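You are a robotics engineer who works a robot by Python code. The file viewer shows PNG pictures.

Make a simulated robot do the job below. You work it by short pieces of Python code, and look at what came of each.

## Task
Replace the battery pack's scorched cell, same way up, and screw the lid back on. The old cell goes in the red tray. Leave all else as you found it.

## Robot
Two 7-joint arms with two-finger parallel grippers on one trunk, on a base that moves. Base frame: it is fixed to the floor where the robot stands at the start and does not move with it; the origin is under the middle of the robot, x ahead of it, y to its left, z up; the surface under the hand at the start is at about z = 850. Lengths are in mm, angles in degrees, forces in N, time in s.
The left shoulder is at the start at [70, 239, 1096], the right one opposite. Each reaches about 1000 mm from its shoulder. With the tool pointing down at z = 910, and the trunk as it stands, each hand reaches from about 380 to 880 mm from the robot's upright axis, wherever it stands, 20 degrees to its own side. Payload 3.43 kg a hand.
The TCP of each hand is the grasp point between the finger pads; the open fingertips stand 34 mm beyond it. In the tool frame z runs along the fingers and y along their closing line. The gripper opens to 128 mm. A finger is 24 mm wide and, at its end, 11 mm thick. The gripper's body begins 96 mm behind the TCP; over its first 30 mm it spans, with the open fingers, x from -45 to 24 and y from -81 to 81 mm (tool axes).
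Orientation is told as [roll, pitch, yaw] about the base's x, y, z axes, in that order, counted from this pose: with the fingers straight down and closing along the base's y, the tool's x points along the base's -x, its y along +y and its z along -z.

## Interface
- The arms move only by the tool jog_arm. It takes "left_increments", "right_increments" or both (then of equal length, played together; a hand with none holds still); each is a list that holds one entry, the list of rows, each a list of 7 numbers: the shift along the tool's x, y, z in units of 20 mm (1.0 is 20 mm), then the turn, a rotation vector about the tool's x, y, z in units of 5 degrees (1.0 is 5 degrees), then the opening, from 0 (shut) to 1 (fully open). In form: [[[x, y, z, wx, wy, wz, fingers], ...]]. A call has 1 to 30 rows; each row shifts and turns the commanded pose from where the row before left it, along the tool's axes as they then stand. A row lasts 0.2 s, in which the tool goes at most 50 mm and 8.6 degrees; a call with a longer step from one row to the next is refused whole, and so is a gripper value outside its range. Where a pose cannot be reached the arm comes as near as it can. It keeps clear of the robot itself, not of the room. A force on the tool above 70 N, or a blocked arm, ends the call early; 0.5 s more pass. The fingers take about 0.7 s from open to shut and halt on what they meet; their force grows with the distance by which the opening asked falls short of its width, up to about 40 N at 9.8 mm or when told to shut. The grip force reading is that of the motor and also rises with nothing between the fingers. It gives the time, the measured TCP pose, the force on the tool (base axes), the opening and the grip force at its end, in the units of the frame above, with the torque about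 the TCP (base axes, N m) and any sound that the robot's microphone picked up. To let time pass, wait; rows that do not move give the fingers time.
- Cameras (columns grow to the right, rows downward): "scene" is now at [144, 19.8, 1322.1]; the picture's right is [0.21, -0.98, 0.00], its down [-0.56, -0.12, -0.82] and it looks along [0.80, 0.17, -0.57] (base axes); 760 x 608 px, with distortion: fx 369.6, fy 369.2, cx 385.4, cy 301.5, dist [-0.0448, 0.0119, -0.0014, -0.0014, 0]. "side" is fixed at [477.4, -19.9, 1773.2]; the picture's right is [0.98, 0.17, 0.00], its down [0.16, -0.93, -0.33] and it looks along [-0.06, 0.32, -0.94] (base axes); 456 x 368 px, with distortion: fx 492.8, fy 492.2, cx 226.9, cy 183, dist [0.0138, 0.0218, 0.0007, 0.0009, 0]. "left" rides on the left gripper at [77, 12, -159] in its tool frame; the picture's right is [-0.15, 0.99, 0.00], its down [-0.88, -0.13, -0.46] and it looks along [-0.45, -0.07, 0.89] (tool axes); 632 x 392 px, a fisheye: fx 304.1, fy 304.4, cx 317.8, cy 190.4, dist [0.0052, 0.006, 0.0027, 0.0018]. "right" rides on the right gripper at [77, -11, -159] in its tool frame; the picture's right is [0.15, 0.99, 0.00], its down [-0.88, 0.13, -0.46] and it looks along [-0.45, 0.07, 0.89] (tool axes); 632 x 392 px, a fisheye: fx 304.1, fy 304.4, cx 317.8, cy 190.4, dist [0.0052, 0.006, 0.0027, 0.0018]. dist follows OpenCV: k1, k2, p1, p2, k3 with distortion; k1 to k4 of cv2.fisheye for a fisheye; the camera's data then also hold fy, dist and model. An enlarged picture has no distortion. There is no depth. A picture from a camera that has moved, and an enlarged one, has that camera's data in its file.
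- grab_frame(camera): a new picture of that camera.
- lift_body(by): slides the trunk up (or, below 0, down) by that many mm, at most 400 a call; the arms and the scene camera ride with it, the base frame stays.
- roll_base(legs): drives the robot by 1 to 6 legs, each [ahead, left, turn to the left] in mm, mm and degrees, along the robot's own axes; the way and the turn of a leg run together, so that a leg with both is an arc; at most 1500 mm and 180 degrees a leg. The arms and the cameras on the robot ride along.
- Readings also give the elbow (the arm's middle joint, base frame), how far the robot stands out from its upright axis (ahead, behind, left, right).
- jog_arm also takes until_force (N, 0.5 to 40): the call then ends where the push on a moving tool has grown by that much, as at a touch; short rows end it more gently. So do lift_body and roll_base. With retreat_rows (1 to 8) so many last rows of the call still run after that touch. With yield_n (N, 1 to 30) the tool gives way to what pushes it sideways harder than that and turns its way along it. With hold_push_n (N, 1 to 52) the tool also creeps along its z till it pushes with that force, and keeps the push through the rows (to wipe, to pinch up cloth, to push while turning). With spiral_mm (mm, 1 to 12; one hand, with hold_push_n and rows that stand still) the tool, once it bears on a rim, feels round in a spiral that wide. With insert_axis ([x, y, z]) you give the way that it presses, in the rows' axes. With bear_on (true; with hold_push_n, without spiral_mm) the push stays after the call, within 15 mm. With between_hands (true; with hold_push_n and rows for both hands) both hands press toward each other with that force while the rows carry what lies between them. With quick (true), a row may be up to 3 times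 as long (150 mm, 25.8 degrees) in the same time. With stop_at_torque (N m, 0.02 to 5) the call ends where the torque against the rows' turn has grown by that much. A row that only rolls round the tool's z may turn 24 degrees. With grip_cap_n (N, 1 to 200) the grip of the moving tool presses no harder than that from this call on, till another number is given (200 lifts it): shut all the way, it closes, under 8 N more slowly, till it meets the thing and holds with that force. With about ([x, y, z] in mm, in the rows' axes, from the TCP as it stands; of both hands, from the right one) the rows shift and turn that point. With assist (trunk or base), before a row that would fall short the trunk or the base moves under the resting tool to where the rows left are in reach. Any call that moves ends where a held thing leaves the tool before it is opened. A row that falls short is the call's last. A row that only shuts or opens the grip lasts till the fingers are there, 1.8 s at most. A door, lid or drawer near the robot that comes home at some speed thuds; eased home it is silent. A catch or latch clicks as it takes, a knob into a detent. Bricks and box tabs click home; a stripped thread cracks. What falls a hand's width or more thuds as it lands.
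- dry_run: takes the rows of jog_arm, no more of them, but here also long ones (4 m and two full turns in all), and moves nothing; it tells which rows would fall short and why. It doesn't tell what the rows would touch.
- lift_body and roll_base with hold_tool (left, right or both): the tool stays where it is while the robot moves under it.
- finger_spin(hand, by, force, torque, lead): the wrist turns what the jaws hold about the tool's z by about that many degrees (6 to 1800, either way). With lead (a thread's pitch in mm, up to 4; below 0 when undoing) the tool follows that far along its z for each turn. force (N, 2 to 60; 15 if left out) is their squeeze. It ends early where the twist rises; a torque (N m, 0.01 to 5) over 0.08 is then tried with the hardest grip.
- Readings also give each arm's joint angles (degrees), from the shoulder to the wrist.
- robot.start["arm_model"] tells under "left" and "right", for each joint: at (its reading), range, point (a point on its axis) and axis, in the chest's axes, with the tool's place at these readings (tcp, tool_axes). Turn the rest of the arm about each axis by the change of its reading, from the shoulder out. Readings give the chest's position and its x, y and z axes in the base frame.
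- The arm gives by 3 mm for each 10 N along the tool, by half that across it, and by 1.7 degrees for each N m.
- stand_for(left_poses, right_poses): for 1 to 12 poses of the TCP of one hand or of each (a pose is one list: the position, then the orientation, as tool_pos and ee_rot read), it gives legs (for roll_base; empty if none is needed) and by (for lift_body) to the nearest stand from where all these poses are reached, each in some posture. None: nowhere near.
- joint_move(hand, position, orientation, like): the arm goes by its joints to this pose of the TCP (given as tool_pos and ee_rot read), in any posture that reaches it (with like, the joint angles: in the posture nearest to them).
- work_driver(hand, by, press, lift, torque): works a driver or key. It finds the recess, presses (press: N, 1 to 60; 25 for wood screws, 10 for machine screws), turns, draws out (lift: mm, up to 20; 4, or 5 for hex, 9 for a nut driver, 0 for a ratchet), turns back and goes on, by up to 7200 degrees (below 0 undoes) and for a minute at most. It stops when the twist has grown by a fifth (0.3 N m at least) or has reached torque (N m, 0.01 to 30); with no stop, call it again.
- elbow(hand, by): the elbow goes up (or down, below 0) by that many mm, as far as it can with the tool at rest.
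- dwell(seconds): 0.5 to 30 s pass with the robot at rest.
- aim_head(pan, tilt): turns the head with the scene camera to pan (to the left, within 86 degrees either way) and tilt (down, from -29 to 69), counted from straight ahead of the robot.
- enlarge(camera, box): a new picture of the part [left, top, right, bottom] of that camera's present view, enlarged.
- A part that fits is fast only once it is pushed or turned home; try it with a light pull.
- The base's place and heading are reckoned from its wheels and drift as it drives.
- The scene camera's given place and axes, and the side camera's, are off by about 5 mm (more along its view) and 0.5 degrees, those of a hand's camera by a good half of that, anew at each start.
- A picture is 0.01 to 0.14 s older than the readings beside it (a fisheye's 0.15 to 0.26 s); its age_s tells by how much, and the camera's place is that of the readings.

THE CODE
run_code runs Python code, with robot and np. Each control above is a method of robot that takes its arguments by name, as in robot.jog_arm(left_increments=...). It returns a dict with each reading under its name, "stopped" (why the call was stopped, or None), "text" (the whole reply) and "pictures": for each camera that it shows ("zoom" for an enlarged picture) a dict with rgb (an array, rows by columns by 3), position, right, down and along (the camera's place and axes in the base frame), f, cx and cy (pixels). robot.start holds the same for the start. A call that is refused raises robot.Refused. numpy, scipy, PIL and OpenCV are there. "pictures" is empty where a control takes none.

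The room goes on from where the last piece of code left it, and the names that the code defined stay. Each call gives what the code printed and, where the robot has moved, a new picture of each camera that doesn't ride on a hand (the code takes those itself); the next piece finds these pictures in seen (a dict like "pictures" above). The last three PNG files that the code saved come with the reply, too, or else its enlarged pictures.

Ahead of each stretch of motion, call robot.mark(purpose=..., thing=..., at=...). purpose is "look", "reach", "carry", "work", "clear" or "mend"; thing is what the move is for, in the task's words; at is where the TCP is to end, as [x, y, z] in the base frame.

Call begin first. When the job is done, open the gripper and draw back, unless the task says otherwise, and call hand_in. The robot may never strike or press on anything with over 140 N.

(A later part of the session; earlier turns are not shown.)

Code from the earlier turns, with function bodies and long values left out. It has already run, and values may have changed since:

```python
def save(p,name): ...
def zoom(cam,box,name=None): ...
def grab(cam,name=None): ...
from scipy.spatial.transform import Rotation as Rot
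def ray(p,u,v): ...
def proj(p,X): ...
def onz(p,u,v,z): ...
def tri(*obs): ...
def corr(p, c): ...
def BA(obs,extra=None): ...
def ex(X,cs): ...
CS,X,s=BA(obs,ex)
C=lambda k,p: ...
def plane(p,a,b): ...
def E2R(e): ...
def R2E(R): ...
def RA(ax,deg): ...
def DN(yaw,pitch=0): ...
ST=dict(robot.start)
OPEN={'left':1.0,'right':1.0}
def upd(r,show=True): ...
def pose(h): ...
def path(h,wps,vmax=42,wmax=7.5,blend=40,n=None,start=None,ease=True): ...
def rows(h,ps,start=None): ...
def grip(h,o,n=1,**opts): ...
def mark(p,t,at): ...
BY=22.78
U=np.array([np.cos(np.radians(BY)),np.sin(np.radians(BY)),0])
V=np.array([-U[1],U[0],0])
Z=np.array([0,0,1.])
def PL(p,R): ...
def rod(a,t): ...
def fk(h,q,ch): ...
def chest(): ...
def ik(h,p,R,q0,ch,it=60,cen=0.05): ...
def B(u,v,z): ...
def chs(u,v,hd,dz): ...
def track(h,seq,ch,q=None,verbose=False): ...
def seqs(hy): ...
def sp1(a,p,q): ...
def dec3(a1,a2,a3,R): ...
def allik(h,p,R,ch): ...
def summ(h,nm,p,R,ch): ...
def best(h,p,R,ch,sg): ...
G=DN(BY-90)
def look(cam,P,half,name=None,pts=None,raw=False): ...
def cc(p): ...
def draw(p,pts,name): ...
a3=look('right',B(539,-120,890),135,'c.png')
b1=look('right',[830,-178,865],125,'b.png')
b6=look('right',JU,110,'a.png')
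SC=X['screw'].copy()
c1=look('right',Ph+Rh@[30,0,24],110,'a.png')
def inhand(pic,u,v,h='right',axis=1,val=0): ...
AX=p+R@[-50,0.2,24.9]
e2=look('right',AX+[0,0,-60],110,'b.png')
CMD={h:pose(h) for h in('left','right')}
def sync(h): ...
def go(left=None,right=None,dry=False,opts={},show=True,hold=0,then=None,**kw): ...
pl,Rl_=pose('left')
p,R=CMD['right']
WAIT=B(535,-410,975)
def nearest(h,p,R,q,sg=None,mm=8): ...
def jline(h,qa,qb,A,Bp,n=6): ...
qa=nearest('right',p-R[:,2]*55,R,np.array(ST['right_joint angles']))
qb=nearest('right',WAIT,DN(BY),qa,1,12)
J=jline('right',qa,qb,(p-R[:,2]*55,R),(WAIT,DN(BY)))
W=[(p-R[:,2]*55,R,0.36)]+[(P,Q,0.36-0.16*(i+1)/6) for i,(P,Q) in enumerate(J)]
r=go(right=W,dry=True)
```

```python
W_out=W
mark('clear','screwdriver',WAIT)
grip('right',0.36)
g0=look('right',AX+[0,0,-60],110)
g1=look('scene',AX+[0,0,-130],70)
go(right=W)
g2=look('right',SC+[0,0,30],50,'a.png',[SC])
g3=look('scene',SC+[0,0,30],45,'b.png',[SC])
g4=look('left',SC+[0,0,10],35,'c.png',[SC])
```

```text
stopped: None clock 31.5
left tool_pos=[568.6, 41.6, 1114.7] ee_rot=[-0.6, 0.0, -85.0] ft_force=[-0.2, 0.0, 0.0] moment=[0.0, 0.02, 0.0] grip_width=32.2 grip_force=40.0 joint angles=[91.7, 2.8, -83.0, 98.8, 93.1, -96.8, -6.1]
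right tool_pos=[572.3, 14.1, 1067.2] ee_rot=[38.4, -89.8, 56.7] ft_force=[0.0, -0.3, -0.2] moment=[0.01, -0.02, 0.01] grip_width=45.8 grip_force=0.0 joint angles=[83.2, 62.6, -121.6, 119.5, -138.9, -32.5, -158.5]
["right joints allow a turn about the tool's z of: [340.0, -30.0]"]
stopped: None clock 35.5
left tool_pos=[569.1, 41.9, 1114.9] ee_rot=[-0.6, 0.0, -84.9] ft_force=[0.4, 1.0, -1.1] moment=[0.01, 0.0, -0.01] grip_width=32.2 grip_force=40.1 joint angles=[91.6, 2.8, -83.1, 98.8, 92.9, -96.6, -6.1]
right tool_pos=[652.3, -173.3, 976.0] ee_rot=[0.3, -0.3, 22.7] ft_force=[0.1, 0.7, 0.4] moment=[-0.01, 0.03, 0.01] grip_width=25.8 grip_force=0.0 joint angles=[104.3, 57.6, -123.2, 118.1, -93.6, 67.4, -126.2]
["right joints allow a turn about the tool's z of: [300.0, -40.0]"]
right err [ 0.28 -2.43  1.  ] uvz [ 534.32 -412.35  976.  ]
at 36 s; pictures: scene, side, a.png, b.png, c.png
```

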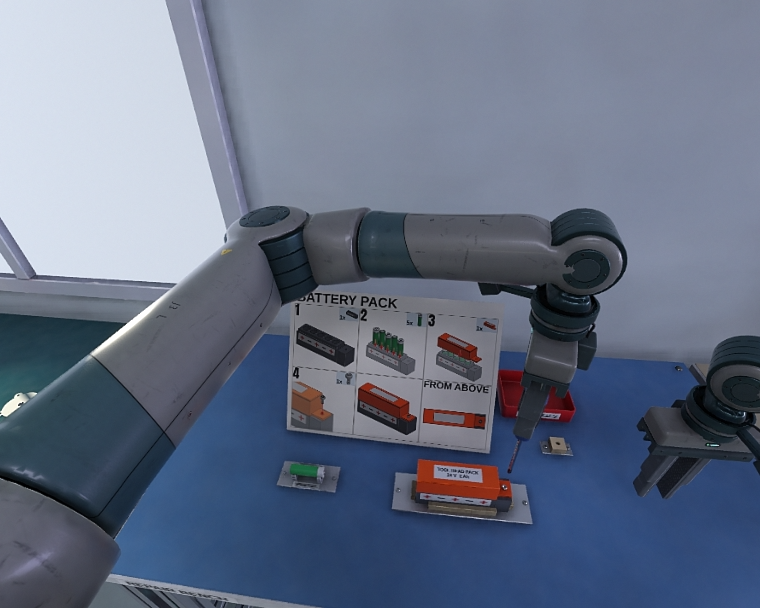

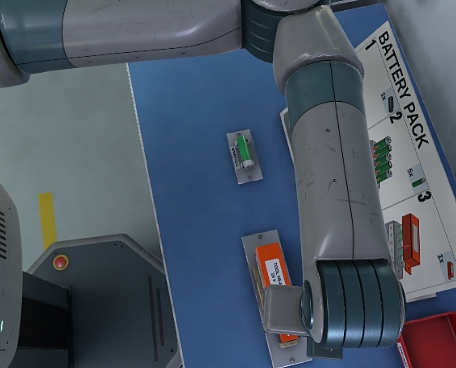

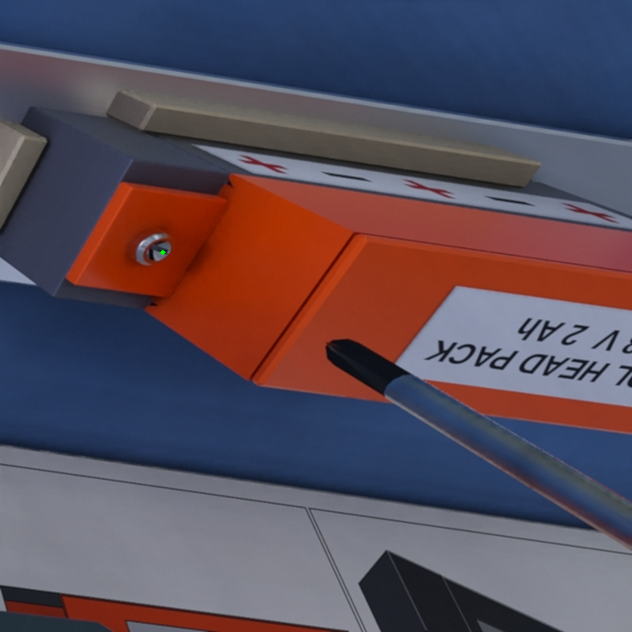

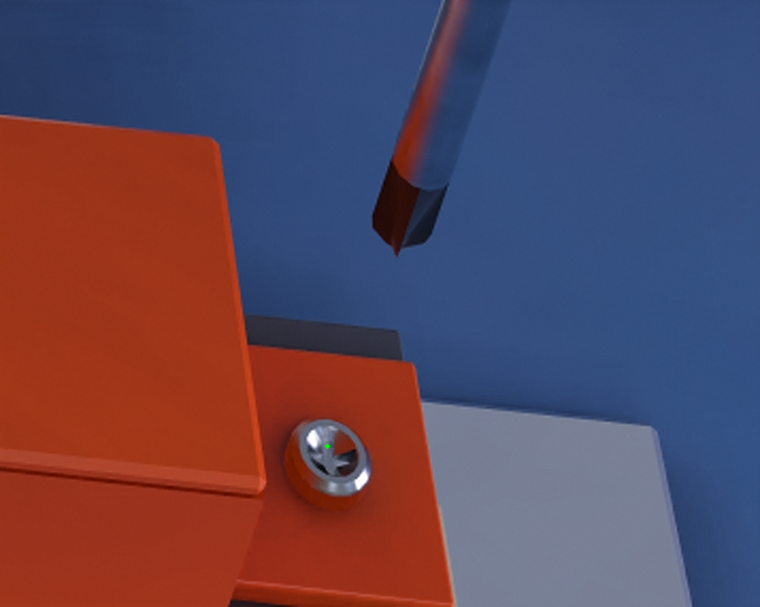

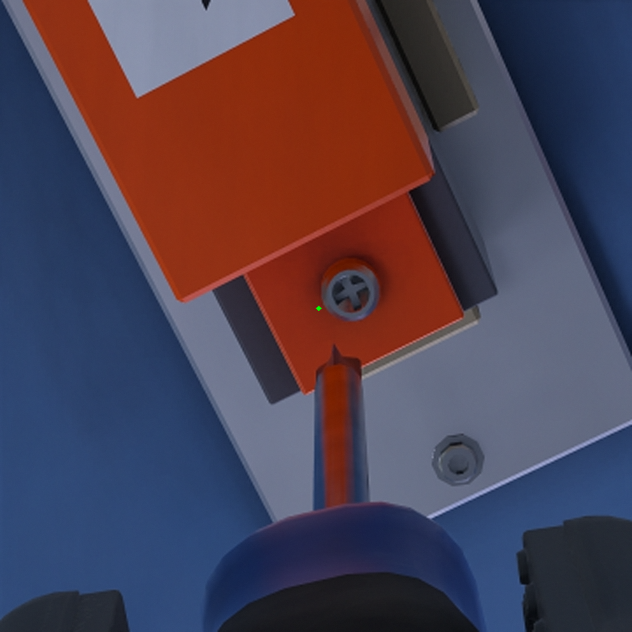

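```python
sc=tri((cc(g2),155,250),(cc(g3),331,448)); tp=tri((cc(g2),329,349),(cc(g3),398,243)); print(sc,tp,sc[0]-tp[0])
print(onz(cc(g4),351,293,sc[0][2]),onz(cc(g4),338,362,tp[0][2]))
print('raw',onz(g4,351,293,sc[0][2]),onz(g4,338,362,tp[0][2]))
pl,Rl_=pose('left'); print('tip in left',Rl_.T@(tp[0]-pl))
g5=look('right',tp[0]+[0,0,45],75,'a.png',[tp[0],tp[0]+[0,0,50],tp[0]+[0,0,100]])
g6=look('scene',tp[0]+[0,0,55],55,'b.png',[tp[0],tp[0]+[0,0,50],tp[0]+[0,0,100]])
```

```text
(array([570.1 ,  35.92, 902.05]), array([0.12, 0.12])) (array([568.69,  36.96, 948.55]), array([0.96, 0.96])) [  1.41  -1.03 -46.5 ]
[574.63  38.19 902.05] [572.61  39.07 948.55]
raw [573.25  38.12 902.05] [571.5   39.02 948.55]
tip in left [ -4.89   0.89 166.35]
at 36 s; pictures: a.png, b.png
```

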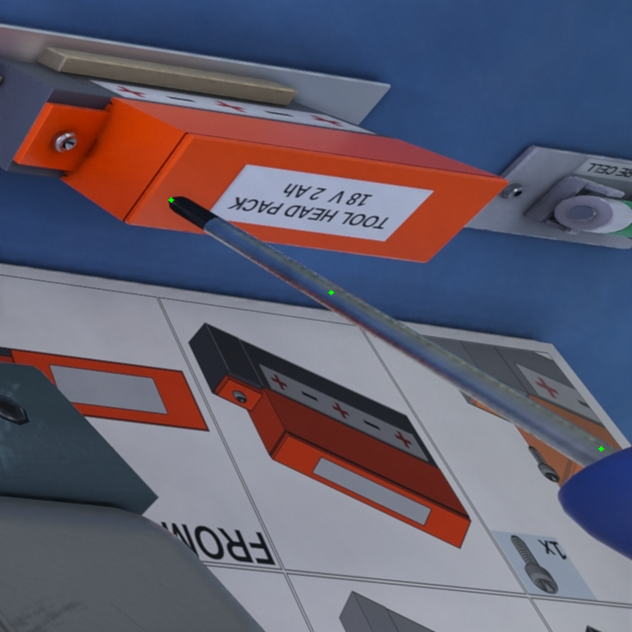

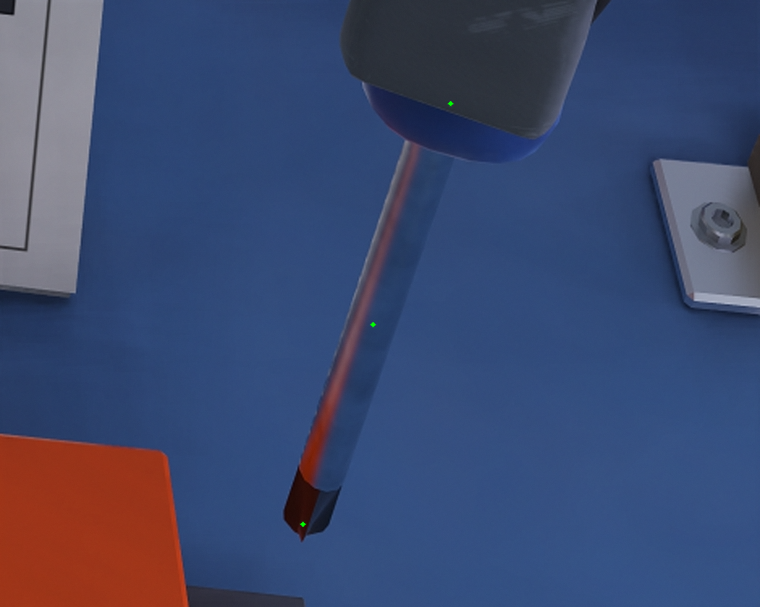

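```python
pc,Rc=CMD['left']
tgt=pl+[1.7,-1.0,-40.5]
print(pc,pl)
mark('reach','screw',tgt)
go(left=[(pc+[1.6,-1.0,-40.5],None)],vmax=18)
h2=look('right',SC+[0,0,6],25,'a.png')
h3=look('scene',SC+[0,0,6],30,'b.png')
h4=look('left',SC+[0,0,0],22,'c.png')
```

```text
[ 570.2   40.4 1116.4] [ 569.1   41.9 1114.9]
stopped: None clock 36.8
left tool_pos=[570.6, 39.2, 1073.7] ee_rot=[-0.6, 0.0, -84.9] ft_force=[-0.7, -0.7, -0.4] moment=[0.03, -0.01, 0.01] grip_width=32.2 grip_force=40.4 joint angles=[88.3, 2.9, -85.6, 99.0, 89.2, -94.5, -6.3]
right tool_pos=[652.2, -173.2, 976.0] ee_rot=[0.2, -0.2, 22.7] ft_force=[0.1, -0.4, 0.2] moment=[0.03, -0.03, 0.0] grip_width=25.8 grip_force=0.0 joint angles=[104.3, 57.5, -123.2, 118.1, -93.5, 67.5, -126.3]
["left joints allow a turn about the tool's z of: [160.0, -180.0]"]
left err [-1.2 -0.2 -2.2] uvz [ 541.27 -184.79 1073.7 ]
at 37 s; pictures: scene, side, a.png, b.png, c.png
```

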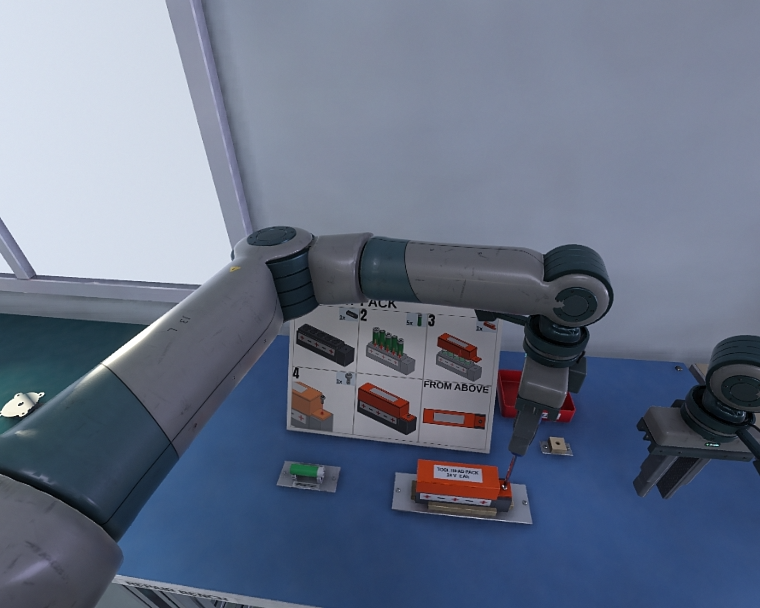

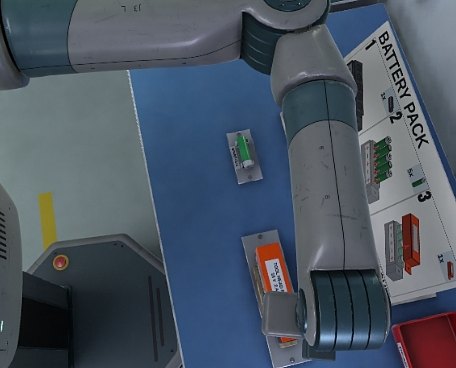

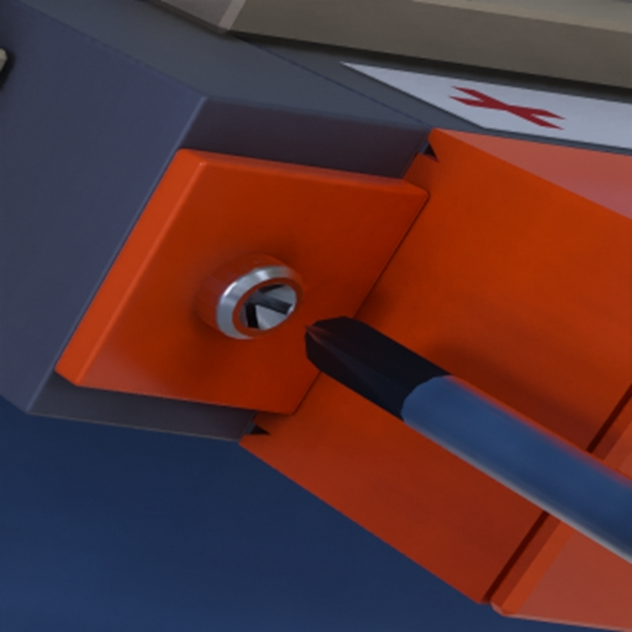

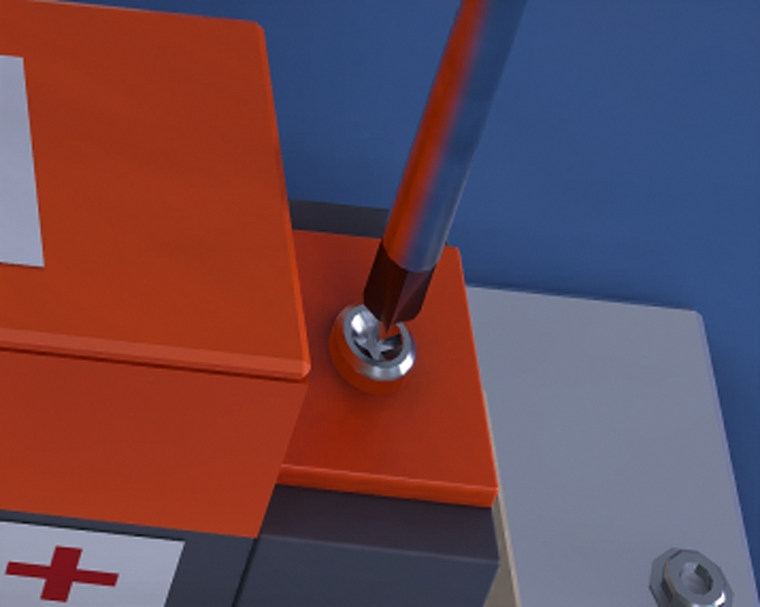

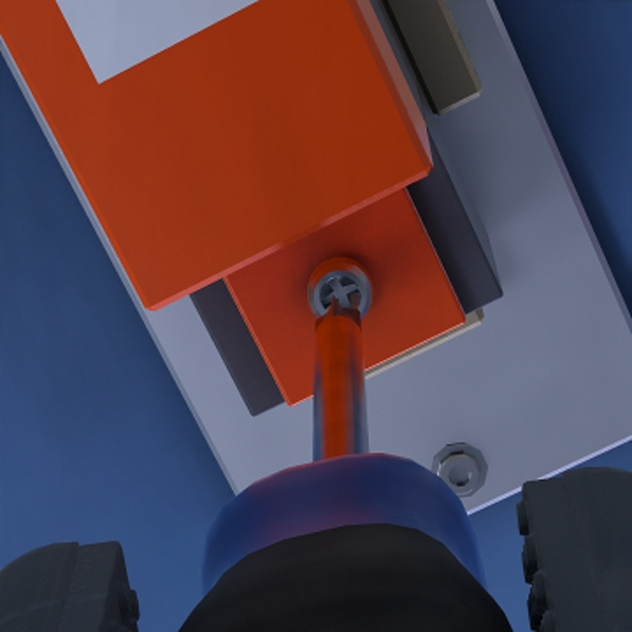

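```python
sc=tri((cc(h2),266,304),(cc(h3),379,336)); tp=tri((cc(h2),311,340),(cc(h3),388,324)); print(sc,tp,sc[0]-tp[0])
SC0=sc[0].copy(); L_start=pose('left'); L_cmd=CMD['left']
mark('work','screw',pose('left')[0])
r=upd(robot.work_driver(hand='left',by=-2900,press=10,lift=4)); sync('left')
h2=look('right',SC+[0,0,6],25,'a.png')
h3=look('scene',SC+[0,0,6],30,'b.png')
h4=look('left',SC+[0,0,0],22,'c.png')
```

```text
(array([569.29,  36.07, 904.83]), array([0.98, 0.98])) (array([569.01,  36.27, 910.64]), array([2.34, 2.34])) [ 0.28 -0.2  -5.81]
stopped: None clock 99.6
left tool_pos=[570.8, 36.1, 1073.8] ee_rot=[0.0, 1.4, 56.4] ft_force=[0.4, 0.5, -0.6] moment=[0.0, 0.01, -0.02] grip_width=31.9 grip_force=40.2 joint angles=[76.1, 0.8, -72.8, 98.9, 79.0, -107.5, 133.2]
right tool_pos=[651.9, -171.1, 976.0] ee_rot=[0.2, -0.2, 22.7] ft_force=[-0.5, 1.1, -0.5] moment=[0.0, -0.01, 0.03] grip_width=25.8 grip_force=0.2 joint angles=[103.5, 57.3, -123.5, 117.8, -94.2, 66.8, -126.0]
['turned: -381.0']
at 100 s; pictures: scene, side, a.png, b.png, c.png
```

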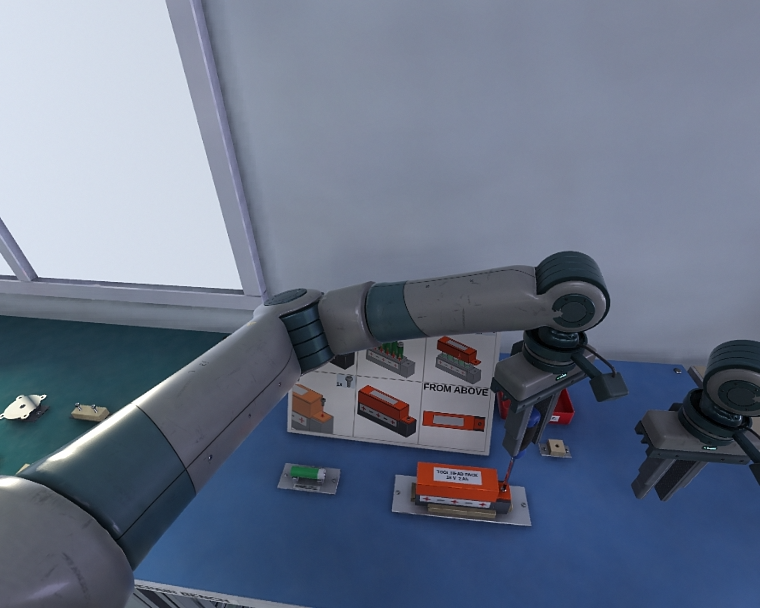

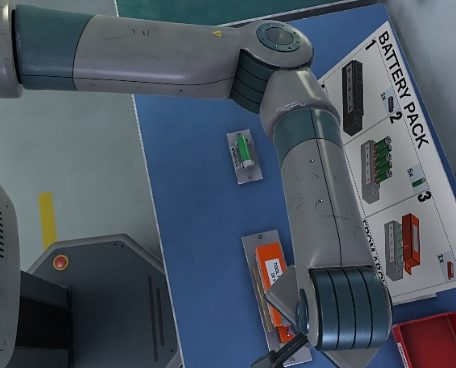

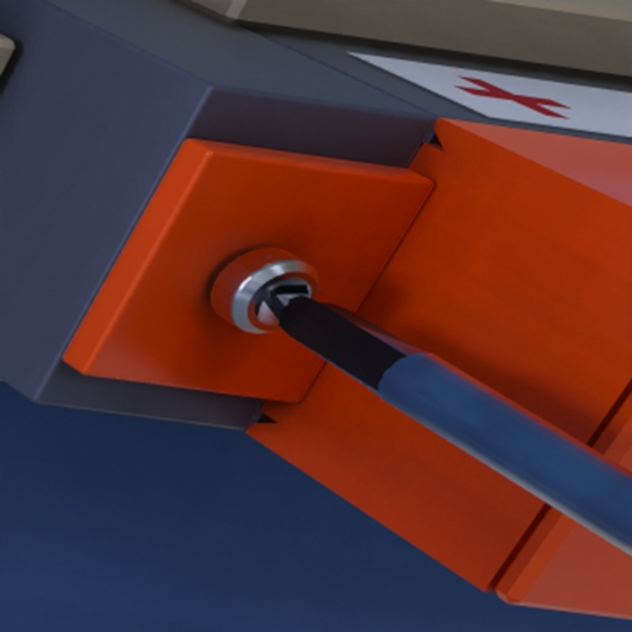

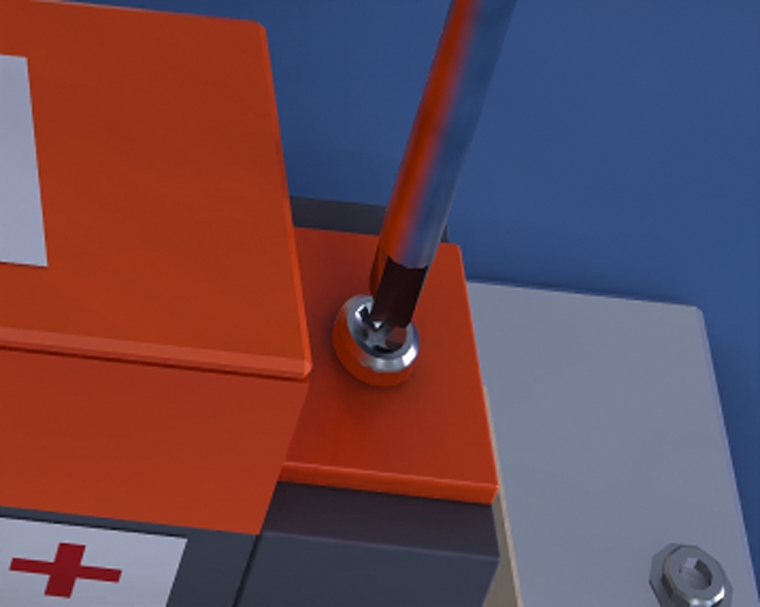

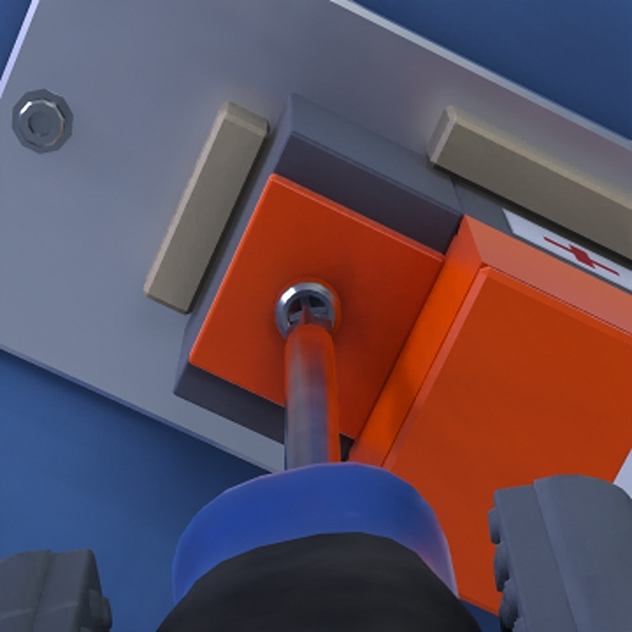

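```python
def screwlook():
    global h2,h3,h4
    h2=look('right',SC+[0,0,6],25,'a.png');h3=look('scene',SC+[0,0,6],30,'b.png');h4=look('left',SC+[0,0,0],22,'c.png')
r=upd(robot.work_driver(hand='left',by=-2520,press=10,lift=4)); sync('left')
print(r['left_elbow'],r['chest position'])
screwlook()
```

```text
stopped: None clock 150.3
left tool_pos=[568.9, 38.3, 1076.0] ee_rot=[-0.2, 1.7, 36.6] ft_force=[0.9, -0.4, -1.2] moment=[0.01, 0.0, 0.0] grip_width=31.8 grip_force=39.5 joint angles=[79.9, 1.9, -76.5, 98.8, 83.0, -103.4, 114.2]
right tool_pos=[651.8, -171.1, 976.0] ee_rot=[0.2, -0.2, 22.7] ft_force=[0.2, -0.4, 0.5] moment=[0.01, 0.0, 0.03] grip_width=25.8 grip_force=0.0 joint angles=[103.7, 57.4, -123.4, 117.9, -94.0, 67.1, -126.1]
['turned: -906.0']
[465.3, 357.1, 1234.2] [66.3, -5.0, 1303.5]
at 150 s; pictures: scene, side, a.png, b.png, c.png
```

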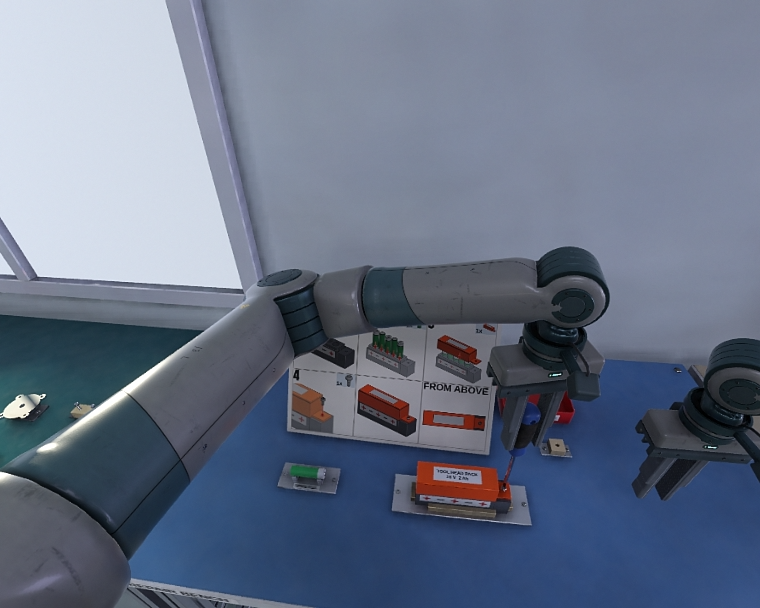

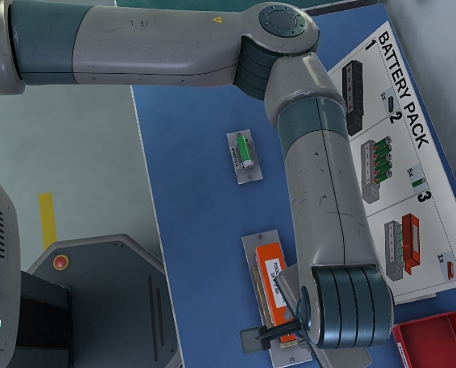

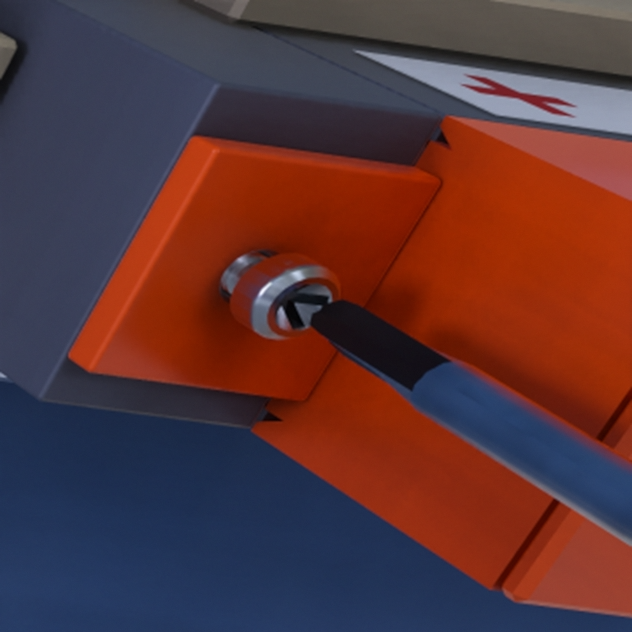

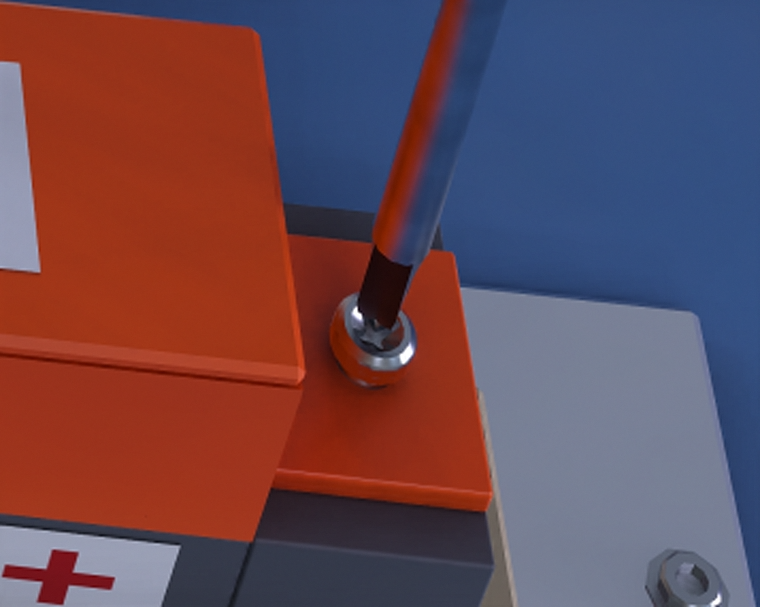

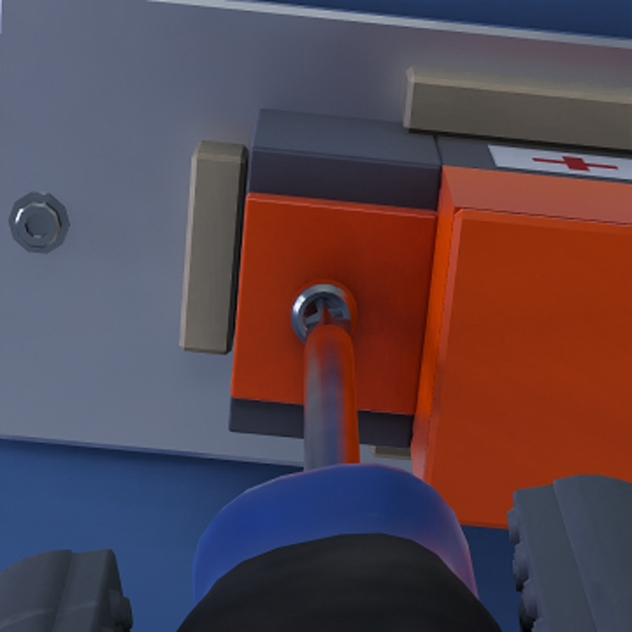

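```python
print(proj(cc(h2),SC+[0,0,1])-proj(cc(h2),SC))
r=upd(robot.work_driver(hand='left',by=-1620,press=10,lift=4)); sync('left')
screwlook()
```

```text
[6.92 4.09]
stopped: it comes no further out clock 190.5
left tool_pos=[570.2, 36.6, 1076.4] ee_rot=[-0.1, 1.7, 20.9] ft_force=[0.2, 1.5, -1.2] moment=[0.03, 0.01, -0.01] grip_width=31.9 grip_force=39.9 joint angles=[81.1, 1.7, -78.0, 98.3, 84.0, -102.4, 98.6]
right tool_pos=[651.9, -171.1, 976.0] ee_rot=[0.2, -0.2, 22.7] ft_force=[-0.3, -0.5, -0.5] moment=[-0.03, 0.02, 0.03] grip_width=25.8 grip_force=0.0 joint angles=[103.6, 57.4, -123.4, 117.9, -94.1, 66.9, -126.1]
['turned: -725.0', 'stopped: it comes no further out']
at 191 s; pictures: scene, side, a.png, b.png, c.png
```

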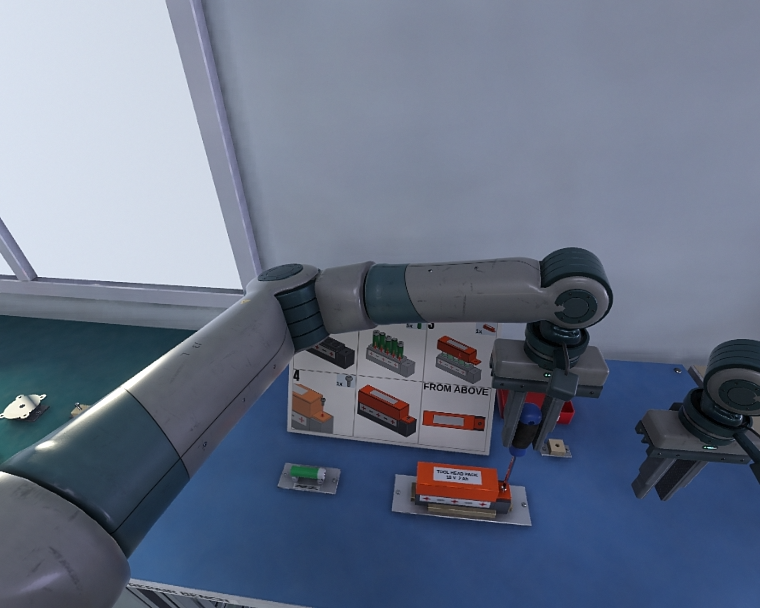

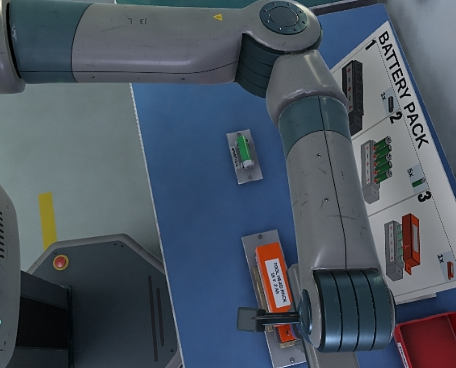

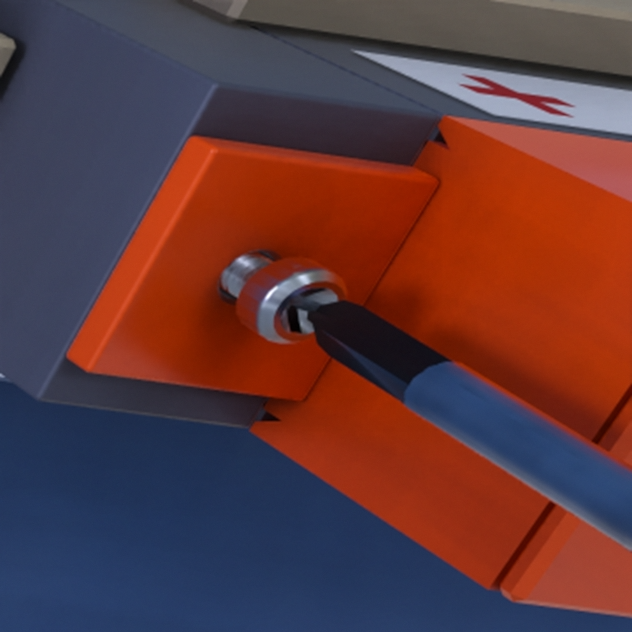

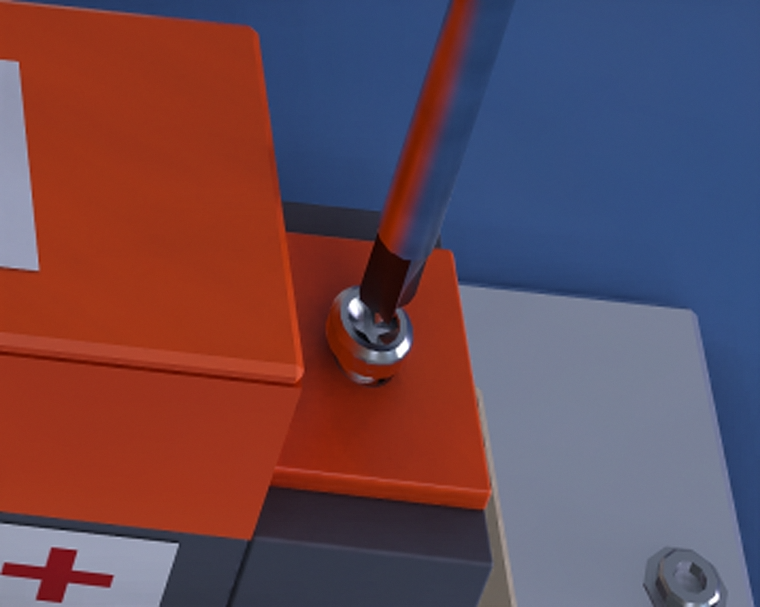

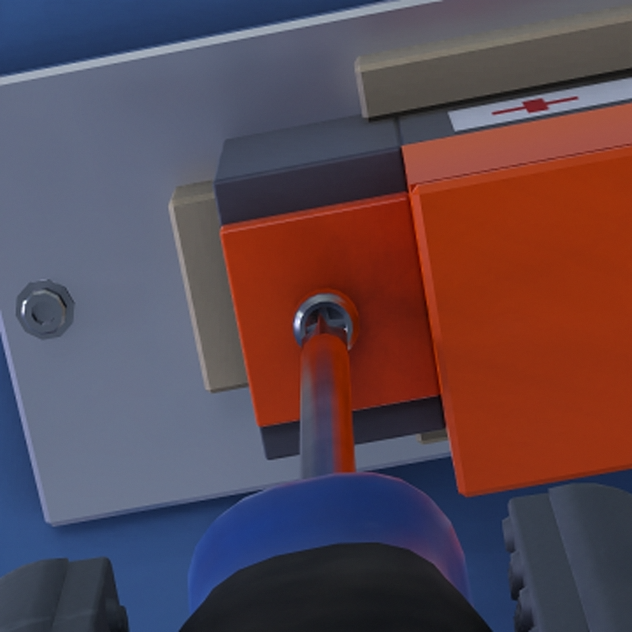

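```python
pl,Rl_=CMD['left']; L_end=pose('left')
PARK=B(480,290,1115)
WL=[(pl+[0,0,50],DN(21)),(PARK,DN(0))]
SG=B(539.5,-189.3,934)
WR=[(SG+[0,0,32],G,0.17)]
go(left=WL,right=WR,dry=True,blend=15)
A_=path('left',WL,start=CMD['left'],blend=15,n=15);B_=path('right',WR,start=CMD['right'],n=15)
UVZ=np.array([U,V,Z])
for a,b in zip(A_,B_): print(np.round(UVZ@(a[0]+a[1]@[-3,2,166])),np.round(UVZ@b[0]))
```

```text
14 rows: every row is in reach
[ 540. -185.  928.] [ 535. -403.  975.]
[ 542. -178.  959.] [ 535. -387.  974.]
[ 538. -141.  959.] [ 536. -371.  973.]
[ 533. -103.  958.] [ 536. -355.  973.]
[528. -65. 958.] [ 536. -339.  972.]
[523. -27. 957.] [ 537. -323.  971.]
[519.  11. 956.] [ 537. -307.  971.]
[514.  49. 955.] [ 537. -291.  970.]
[509.  87. 954.] [ 538. -275.  969.]
[504. 125. 953.] [ 538. -259.  969.]
[500. 163. 952.] [ 538. -243.  968.]
[495. 201. 951.] [ 539. -227.  968.]
[490. 239. 950.] [ 539. -211.  967.]
[485. 277. 949.] [ 539. -195.  966.]
[484. 291. 949.] [ 540. -189.  966.]
at 191 s; pictures: scene, side
```

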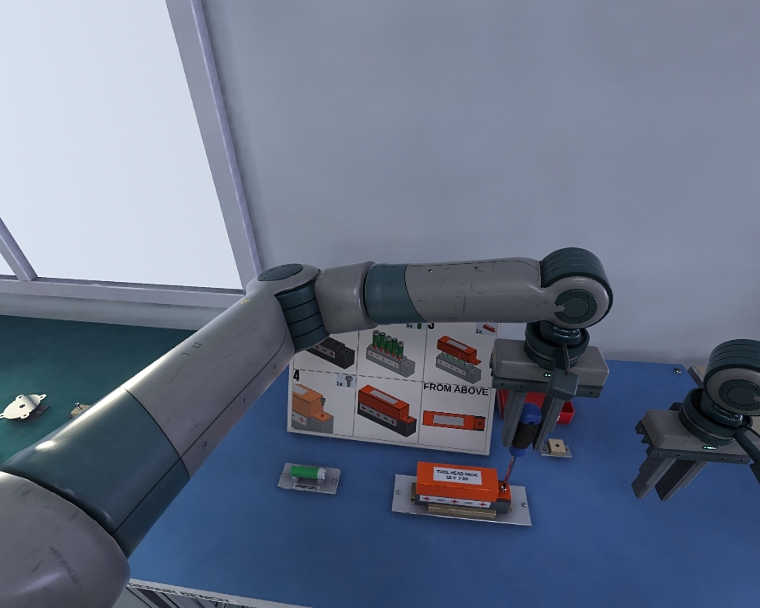

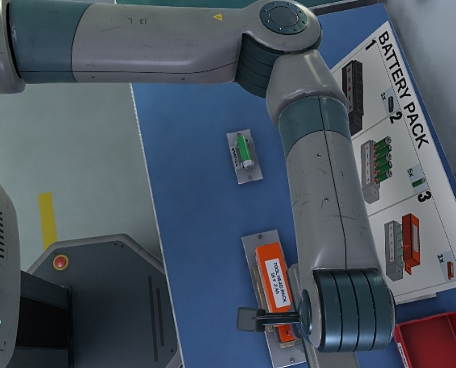

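```python
WR=[(SG+[0,0,38],G,0.17)]
mark('reach','screw',SG)
go(left=WL,right=WR,blend=15,n=15)
i1=look('right',SC+[0,0,15],35,'a.png',[SC+[0,0,2.5]])
i2=look('scene',SC+[0,0,15],45,'b.png',[SC+[0,0,2.5]])
i0=grab('right','c.png')
```

```text
stopped: None clock 194.9
left tool_pos=[332.1, 452.8, 1115.6] ee_rot=[0.0, 0.1, 0.2] ft_force=[-0.4, 0.6, -1.1] moment=[0.01, -0.01, 0.02] grip_width=31.9 grip_force=40.2 joint angles=[83.0, 73.1, -71.7, 138.2, 97.2, -99.3, 48.0]
right tool_pos=[569.9, 33.5, 973.4] ee_rot=[-0.1, 0.0, -67.1] ft_force=[-0.3, 0.0, -0.8] moment=[0.01, 0.02, 0.02] grip_width=22.6 grip_force=0.0 joint angles=[96.2, 30.5, -113.8, 119.3, -95.7, 69.4, -6.8]
["left joints allow a turn about the tool's z of: [220.0, -120.0]", "right joints allow a turn about the tool's z of: [180.0, -160.0]"]
left err [ 1.83 -0.43  0.6 ] uvz [ 481.52  288.89 1115.6 ]
right err [-0.81 -0.86  1.4 ] uvz [ 538.42 -189.77  973.4 ]
at 195 s; pictures: scene, side, a.png, b.png, c.png
```

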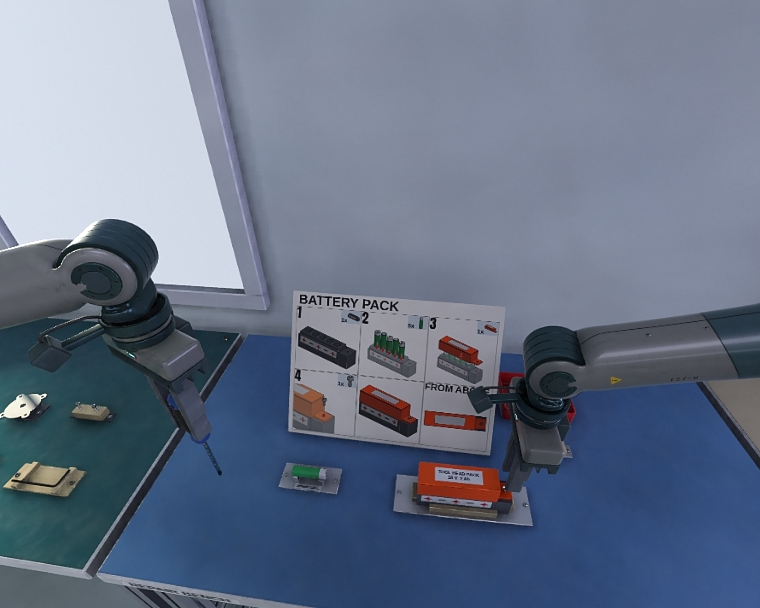

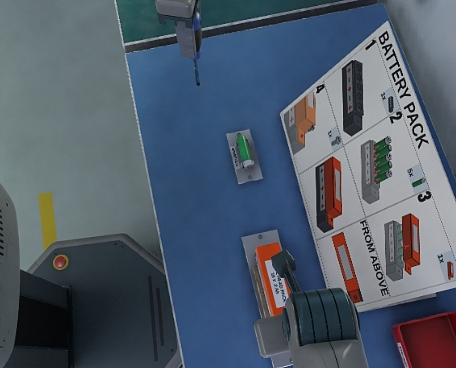

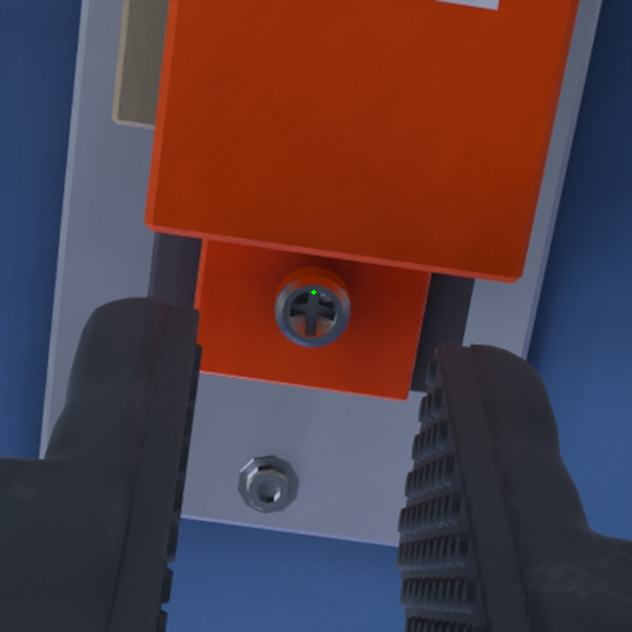

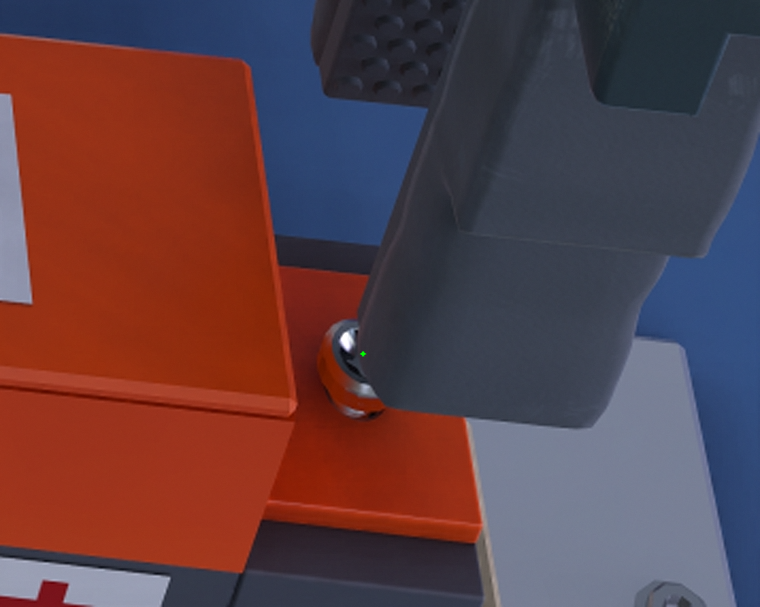

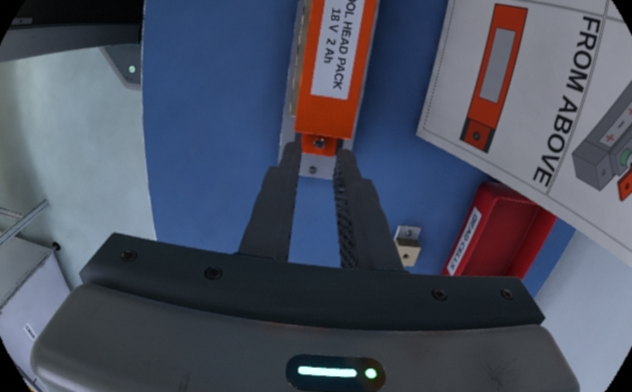

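```python
def rel(pic,h):
    p,R=pic['poses'][h]; return R.T@(pic['position']-p),R.T@np.array([pic['right'],pic['down'],pic['along']]).T
rr=[rel(q,'right') for q in(a3,b1,b6,c1,e2,g0,g2,h2,i1)]
print(np.array([x[0] for x in rr])); Mm=Rot.from_matrix([x[1] for x in rr]).mean(); print(np.degrees((Mm.inv()*Rot.from_matrix([x[1] for x in rr])).as_rotvec()))
RC=(np.mean([x[0] for x in rr],0),Mm.as_matrix())
def tf(pic):
    q=dict(pic); q['position']=RC[0].copy(); q['right'],q['down'],q['along']=RC[1].T; return corr(q,CS['r'])
T=tf(i1)
print('pad corners',onz(T,199,311,34),onz(T,439,349,34))
pr,Rr_=pose('right')
print('screw',onz(T,312,315,pr[2]-905.7),'lid corners',onz(T,145,227,pr[2]-931),onz(T,523,282,pr[2]-931),'tab',onz(T,408,399,pr[2]-898.5),'bolt',onz(T,268,488,pr[2]-859))
print('head dia',np.linalg.norm(onz(T,275,308,pr[2]-904.5)-onz(T,351,316,pr[2]-904.5)))
print('far finger corner',UVZ@tri((cc(i1),439,349),(cc(i2),325,95))[0], 'lid corners',UVZ@tri((cc(i1),145,227),(cc(i2),296,415))[0],UVZ@tri((cc(i1),523,282),(cc(i2),251,64))[0])
```

```text
[[  77.86  -11.34 -159.19]
 [  76.04  -12.17 -158.09]
 [  76.62  -12.11 -158.32]
 [  77.26  -11.68 -157.81]
 [  77.06  -11.23 -158.25]
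 [  75.91  -10.02 -158.2 ]
 [  76.37  -10.35 -157.36]
 [  78.2   -11.5  -157.12]
 [  76.2   -12.6  -159.28]]
[[ 0.02  0.06  0.01]
 [ 0.05 -0.02  0.06]
 [-0.03 -0.11 -0.04]
 [-0.09  0.02  0.04]
 [ 0.04 -0.07  0.02]
 [ 0.04 -0.14 -0.02]
 [ 0.05  0.03 -0.06]
 [ 0.    0.12 -0.03]
 [-0.09  0.09  0.01]]
pad corners [ 11.17 -11.46  34.  ] [10.71 13.55 34.  ]
screw [ 1.32  1.84 67.7 ] lid corners [ 16.62 -18.21  42.4 ] [16.51 22.07 42.4 ] tab [-10.26  15.88  74.9 ] bolt [-42.03   1.76 114.4 ]
head dia 9.235842722511386
far finger corner [ 551.25 -179.76  937.69] lid corners [ 519.11 -173.88  928.76] [ 560.26 -174.54  927.21]
at 195 s; pictures: none, as the robot has not moved
```

```python
RC=(RC[0]+np.array([0.4,-1.05,0]),RC[1])
def rmove(h,d,o=None,**kw): return go(**{h:[(CMD[h][0]+np.array(d,float),None,o)]},**kw)
rmove('right',B(0.8,0.2,-39),0.14,vmax=14)
i1=look('right',SC+[0,0,5],30,'a.png')
i2=look('scene',SC+[0,0,5],40,'b.png')
i3=look('left',SC+[0,0,5],60,'c.png')
```

```text
stopped: None clock 196.1
left tool_pos=[332.1, 452.8, 1115.6] ee_rot=[0.0, 0.1, 0.2] ft_force=[-0.3, 0.8, -0.6] moment=[0.03, -0.01, 0.0] grip_width=31.9 grip_force=39.8 joint angles=[83.7, 72.9, -70.9, 138.0, 98.4, -100.1, 48.2]
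right tool_pos=[570.6, 32.4, 934.1] ee_rot=[-0.2, -0.1, -67.1] ft_force=[-0.3, -0.4, -0.4] moment=[0.01, -0.02, 0.01] grip_width=19.6 grip_force=0.0 joint angles=[92.9, 30.0, -115.0, 117.7, -99.1, 68.1, -6.6]
["right joints allow a turn about the tool's z of: [180.0, -160.0]"]
right err [-0.77 -2.45  1.1 ] uvz [ 538.64 -191.06  934.1 ]
at 196 s; pictures: scene, side, a.png, b.png, c.png
```

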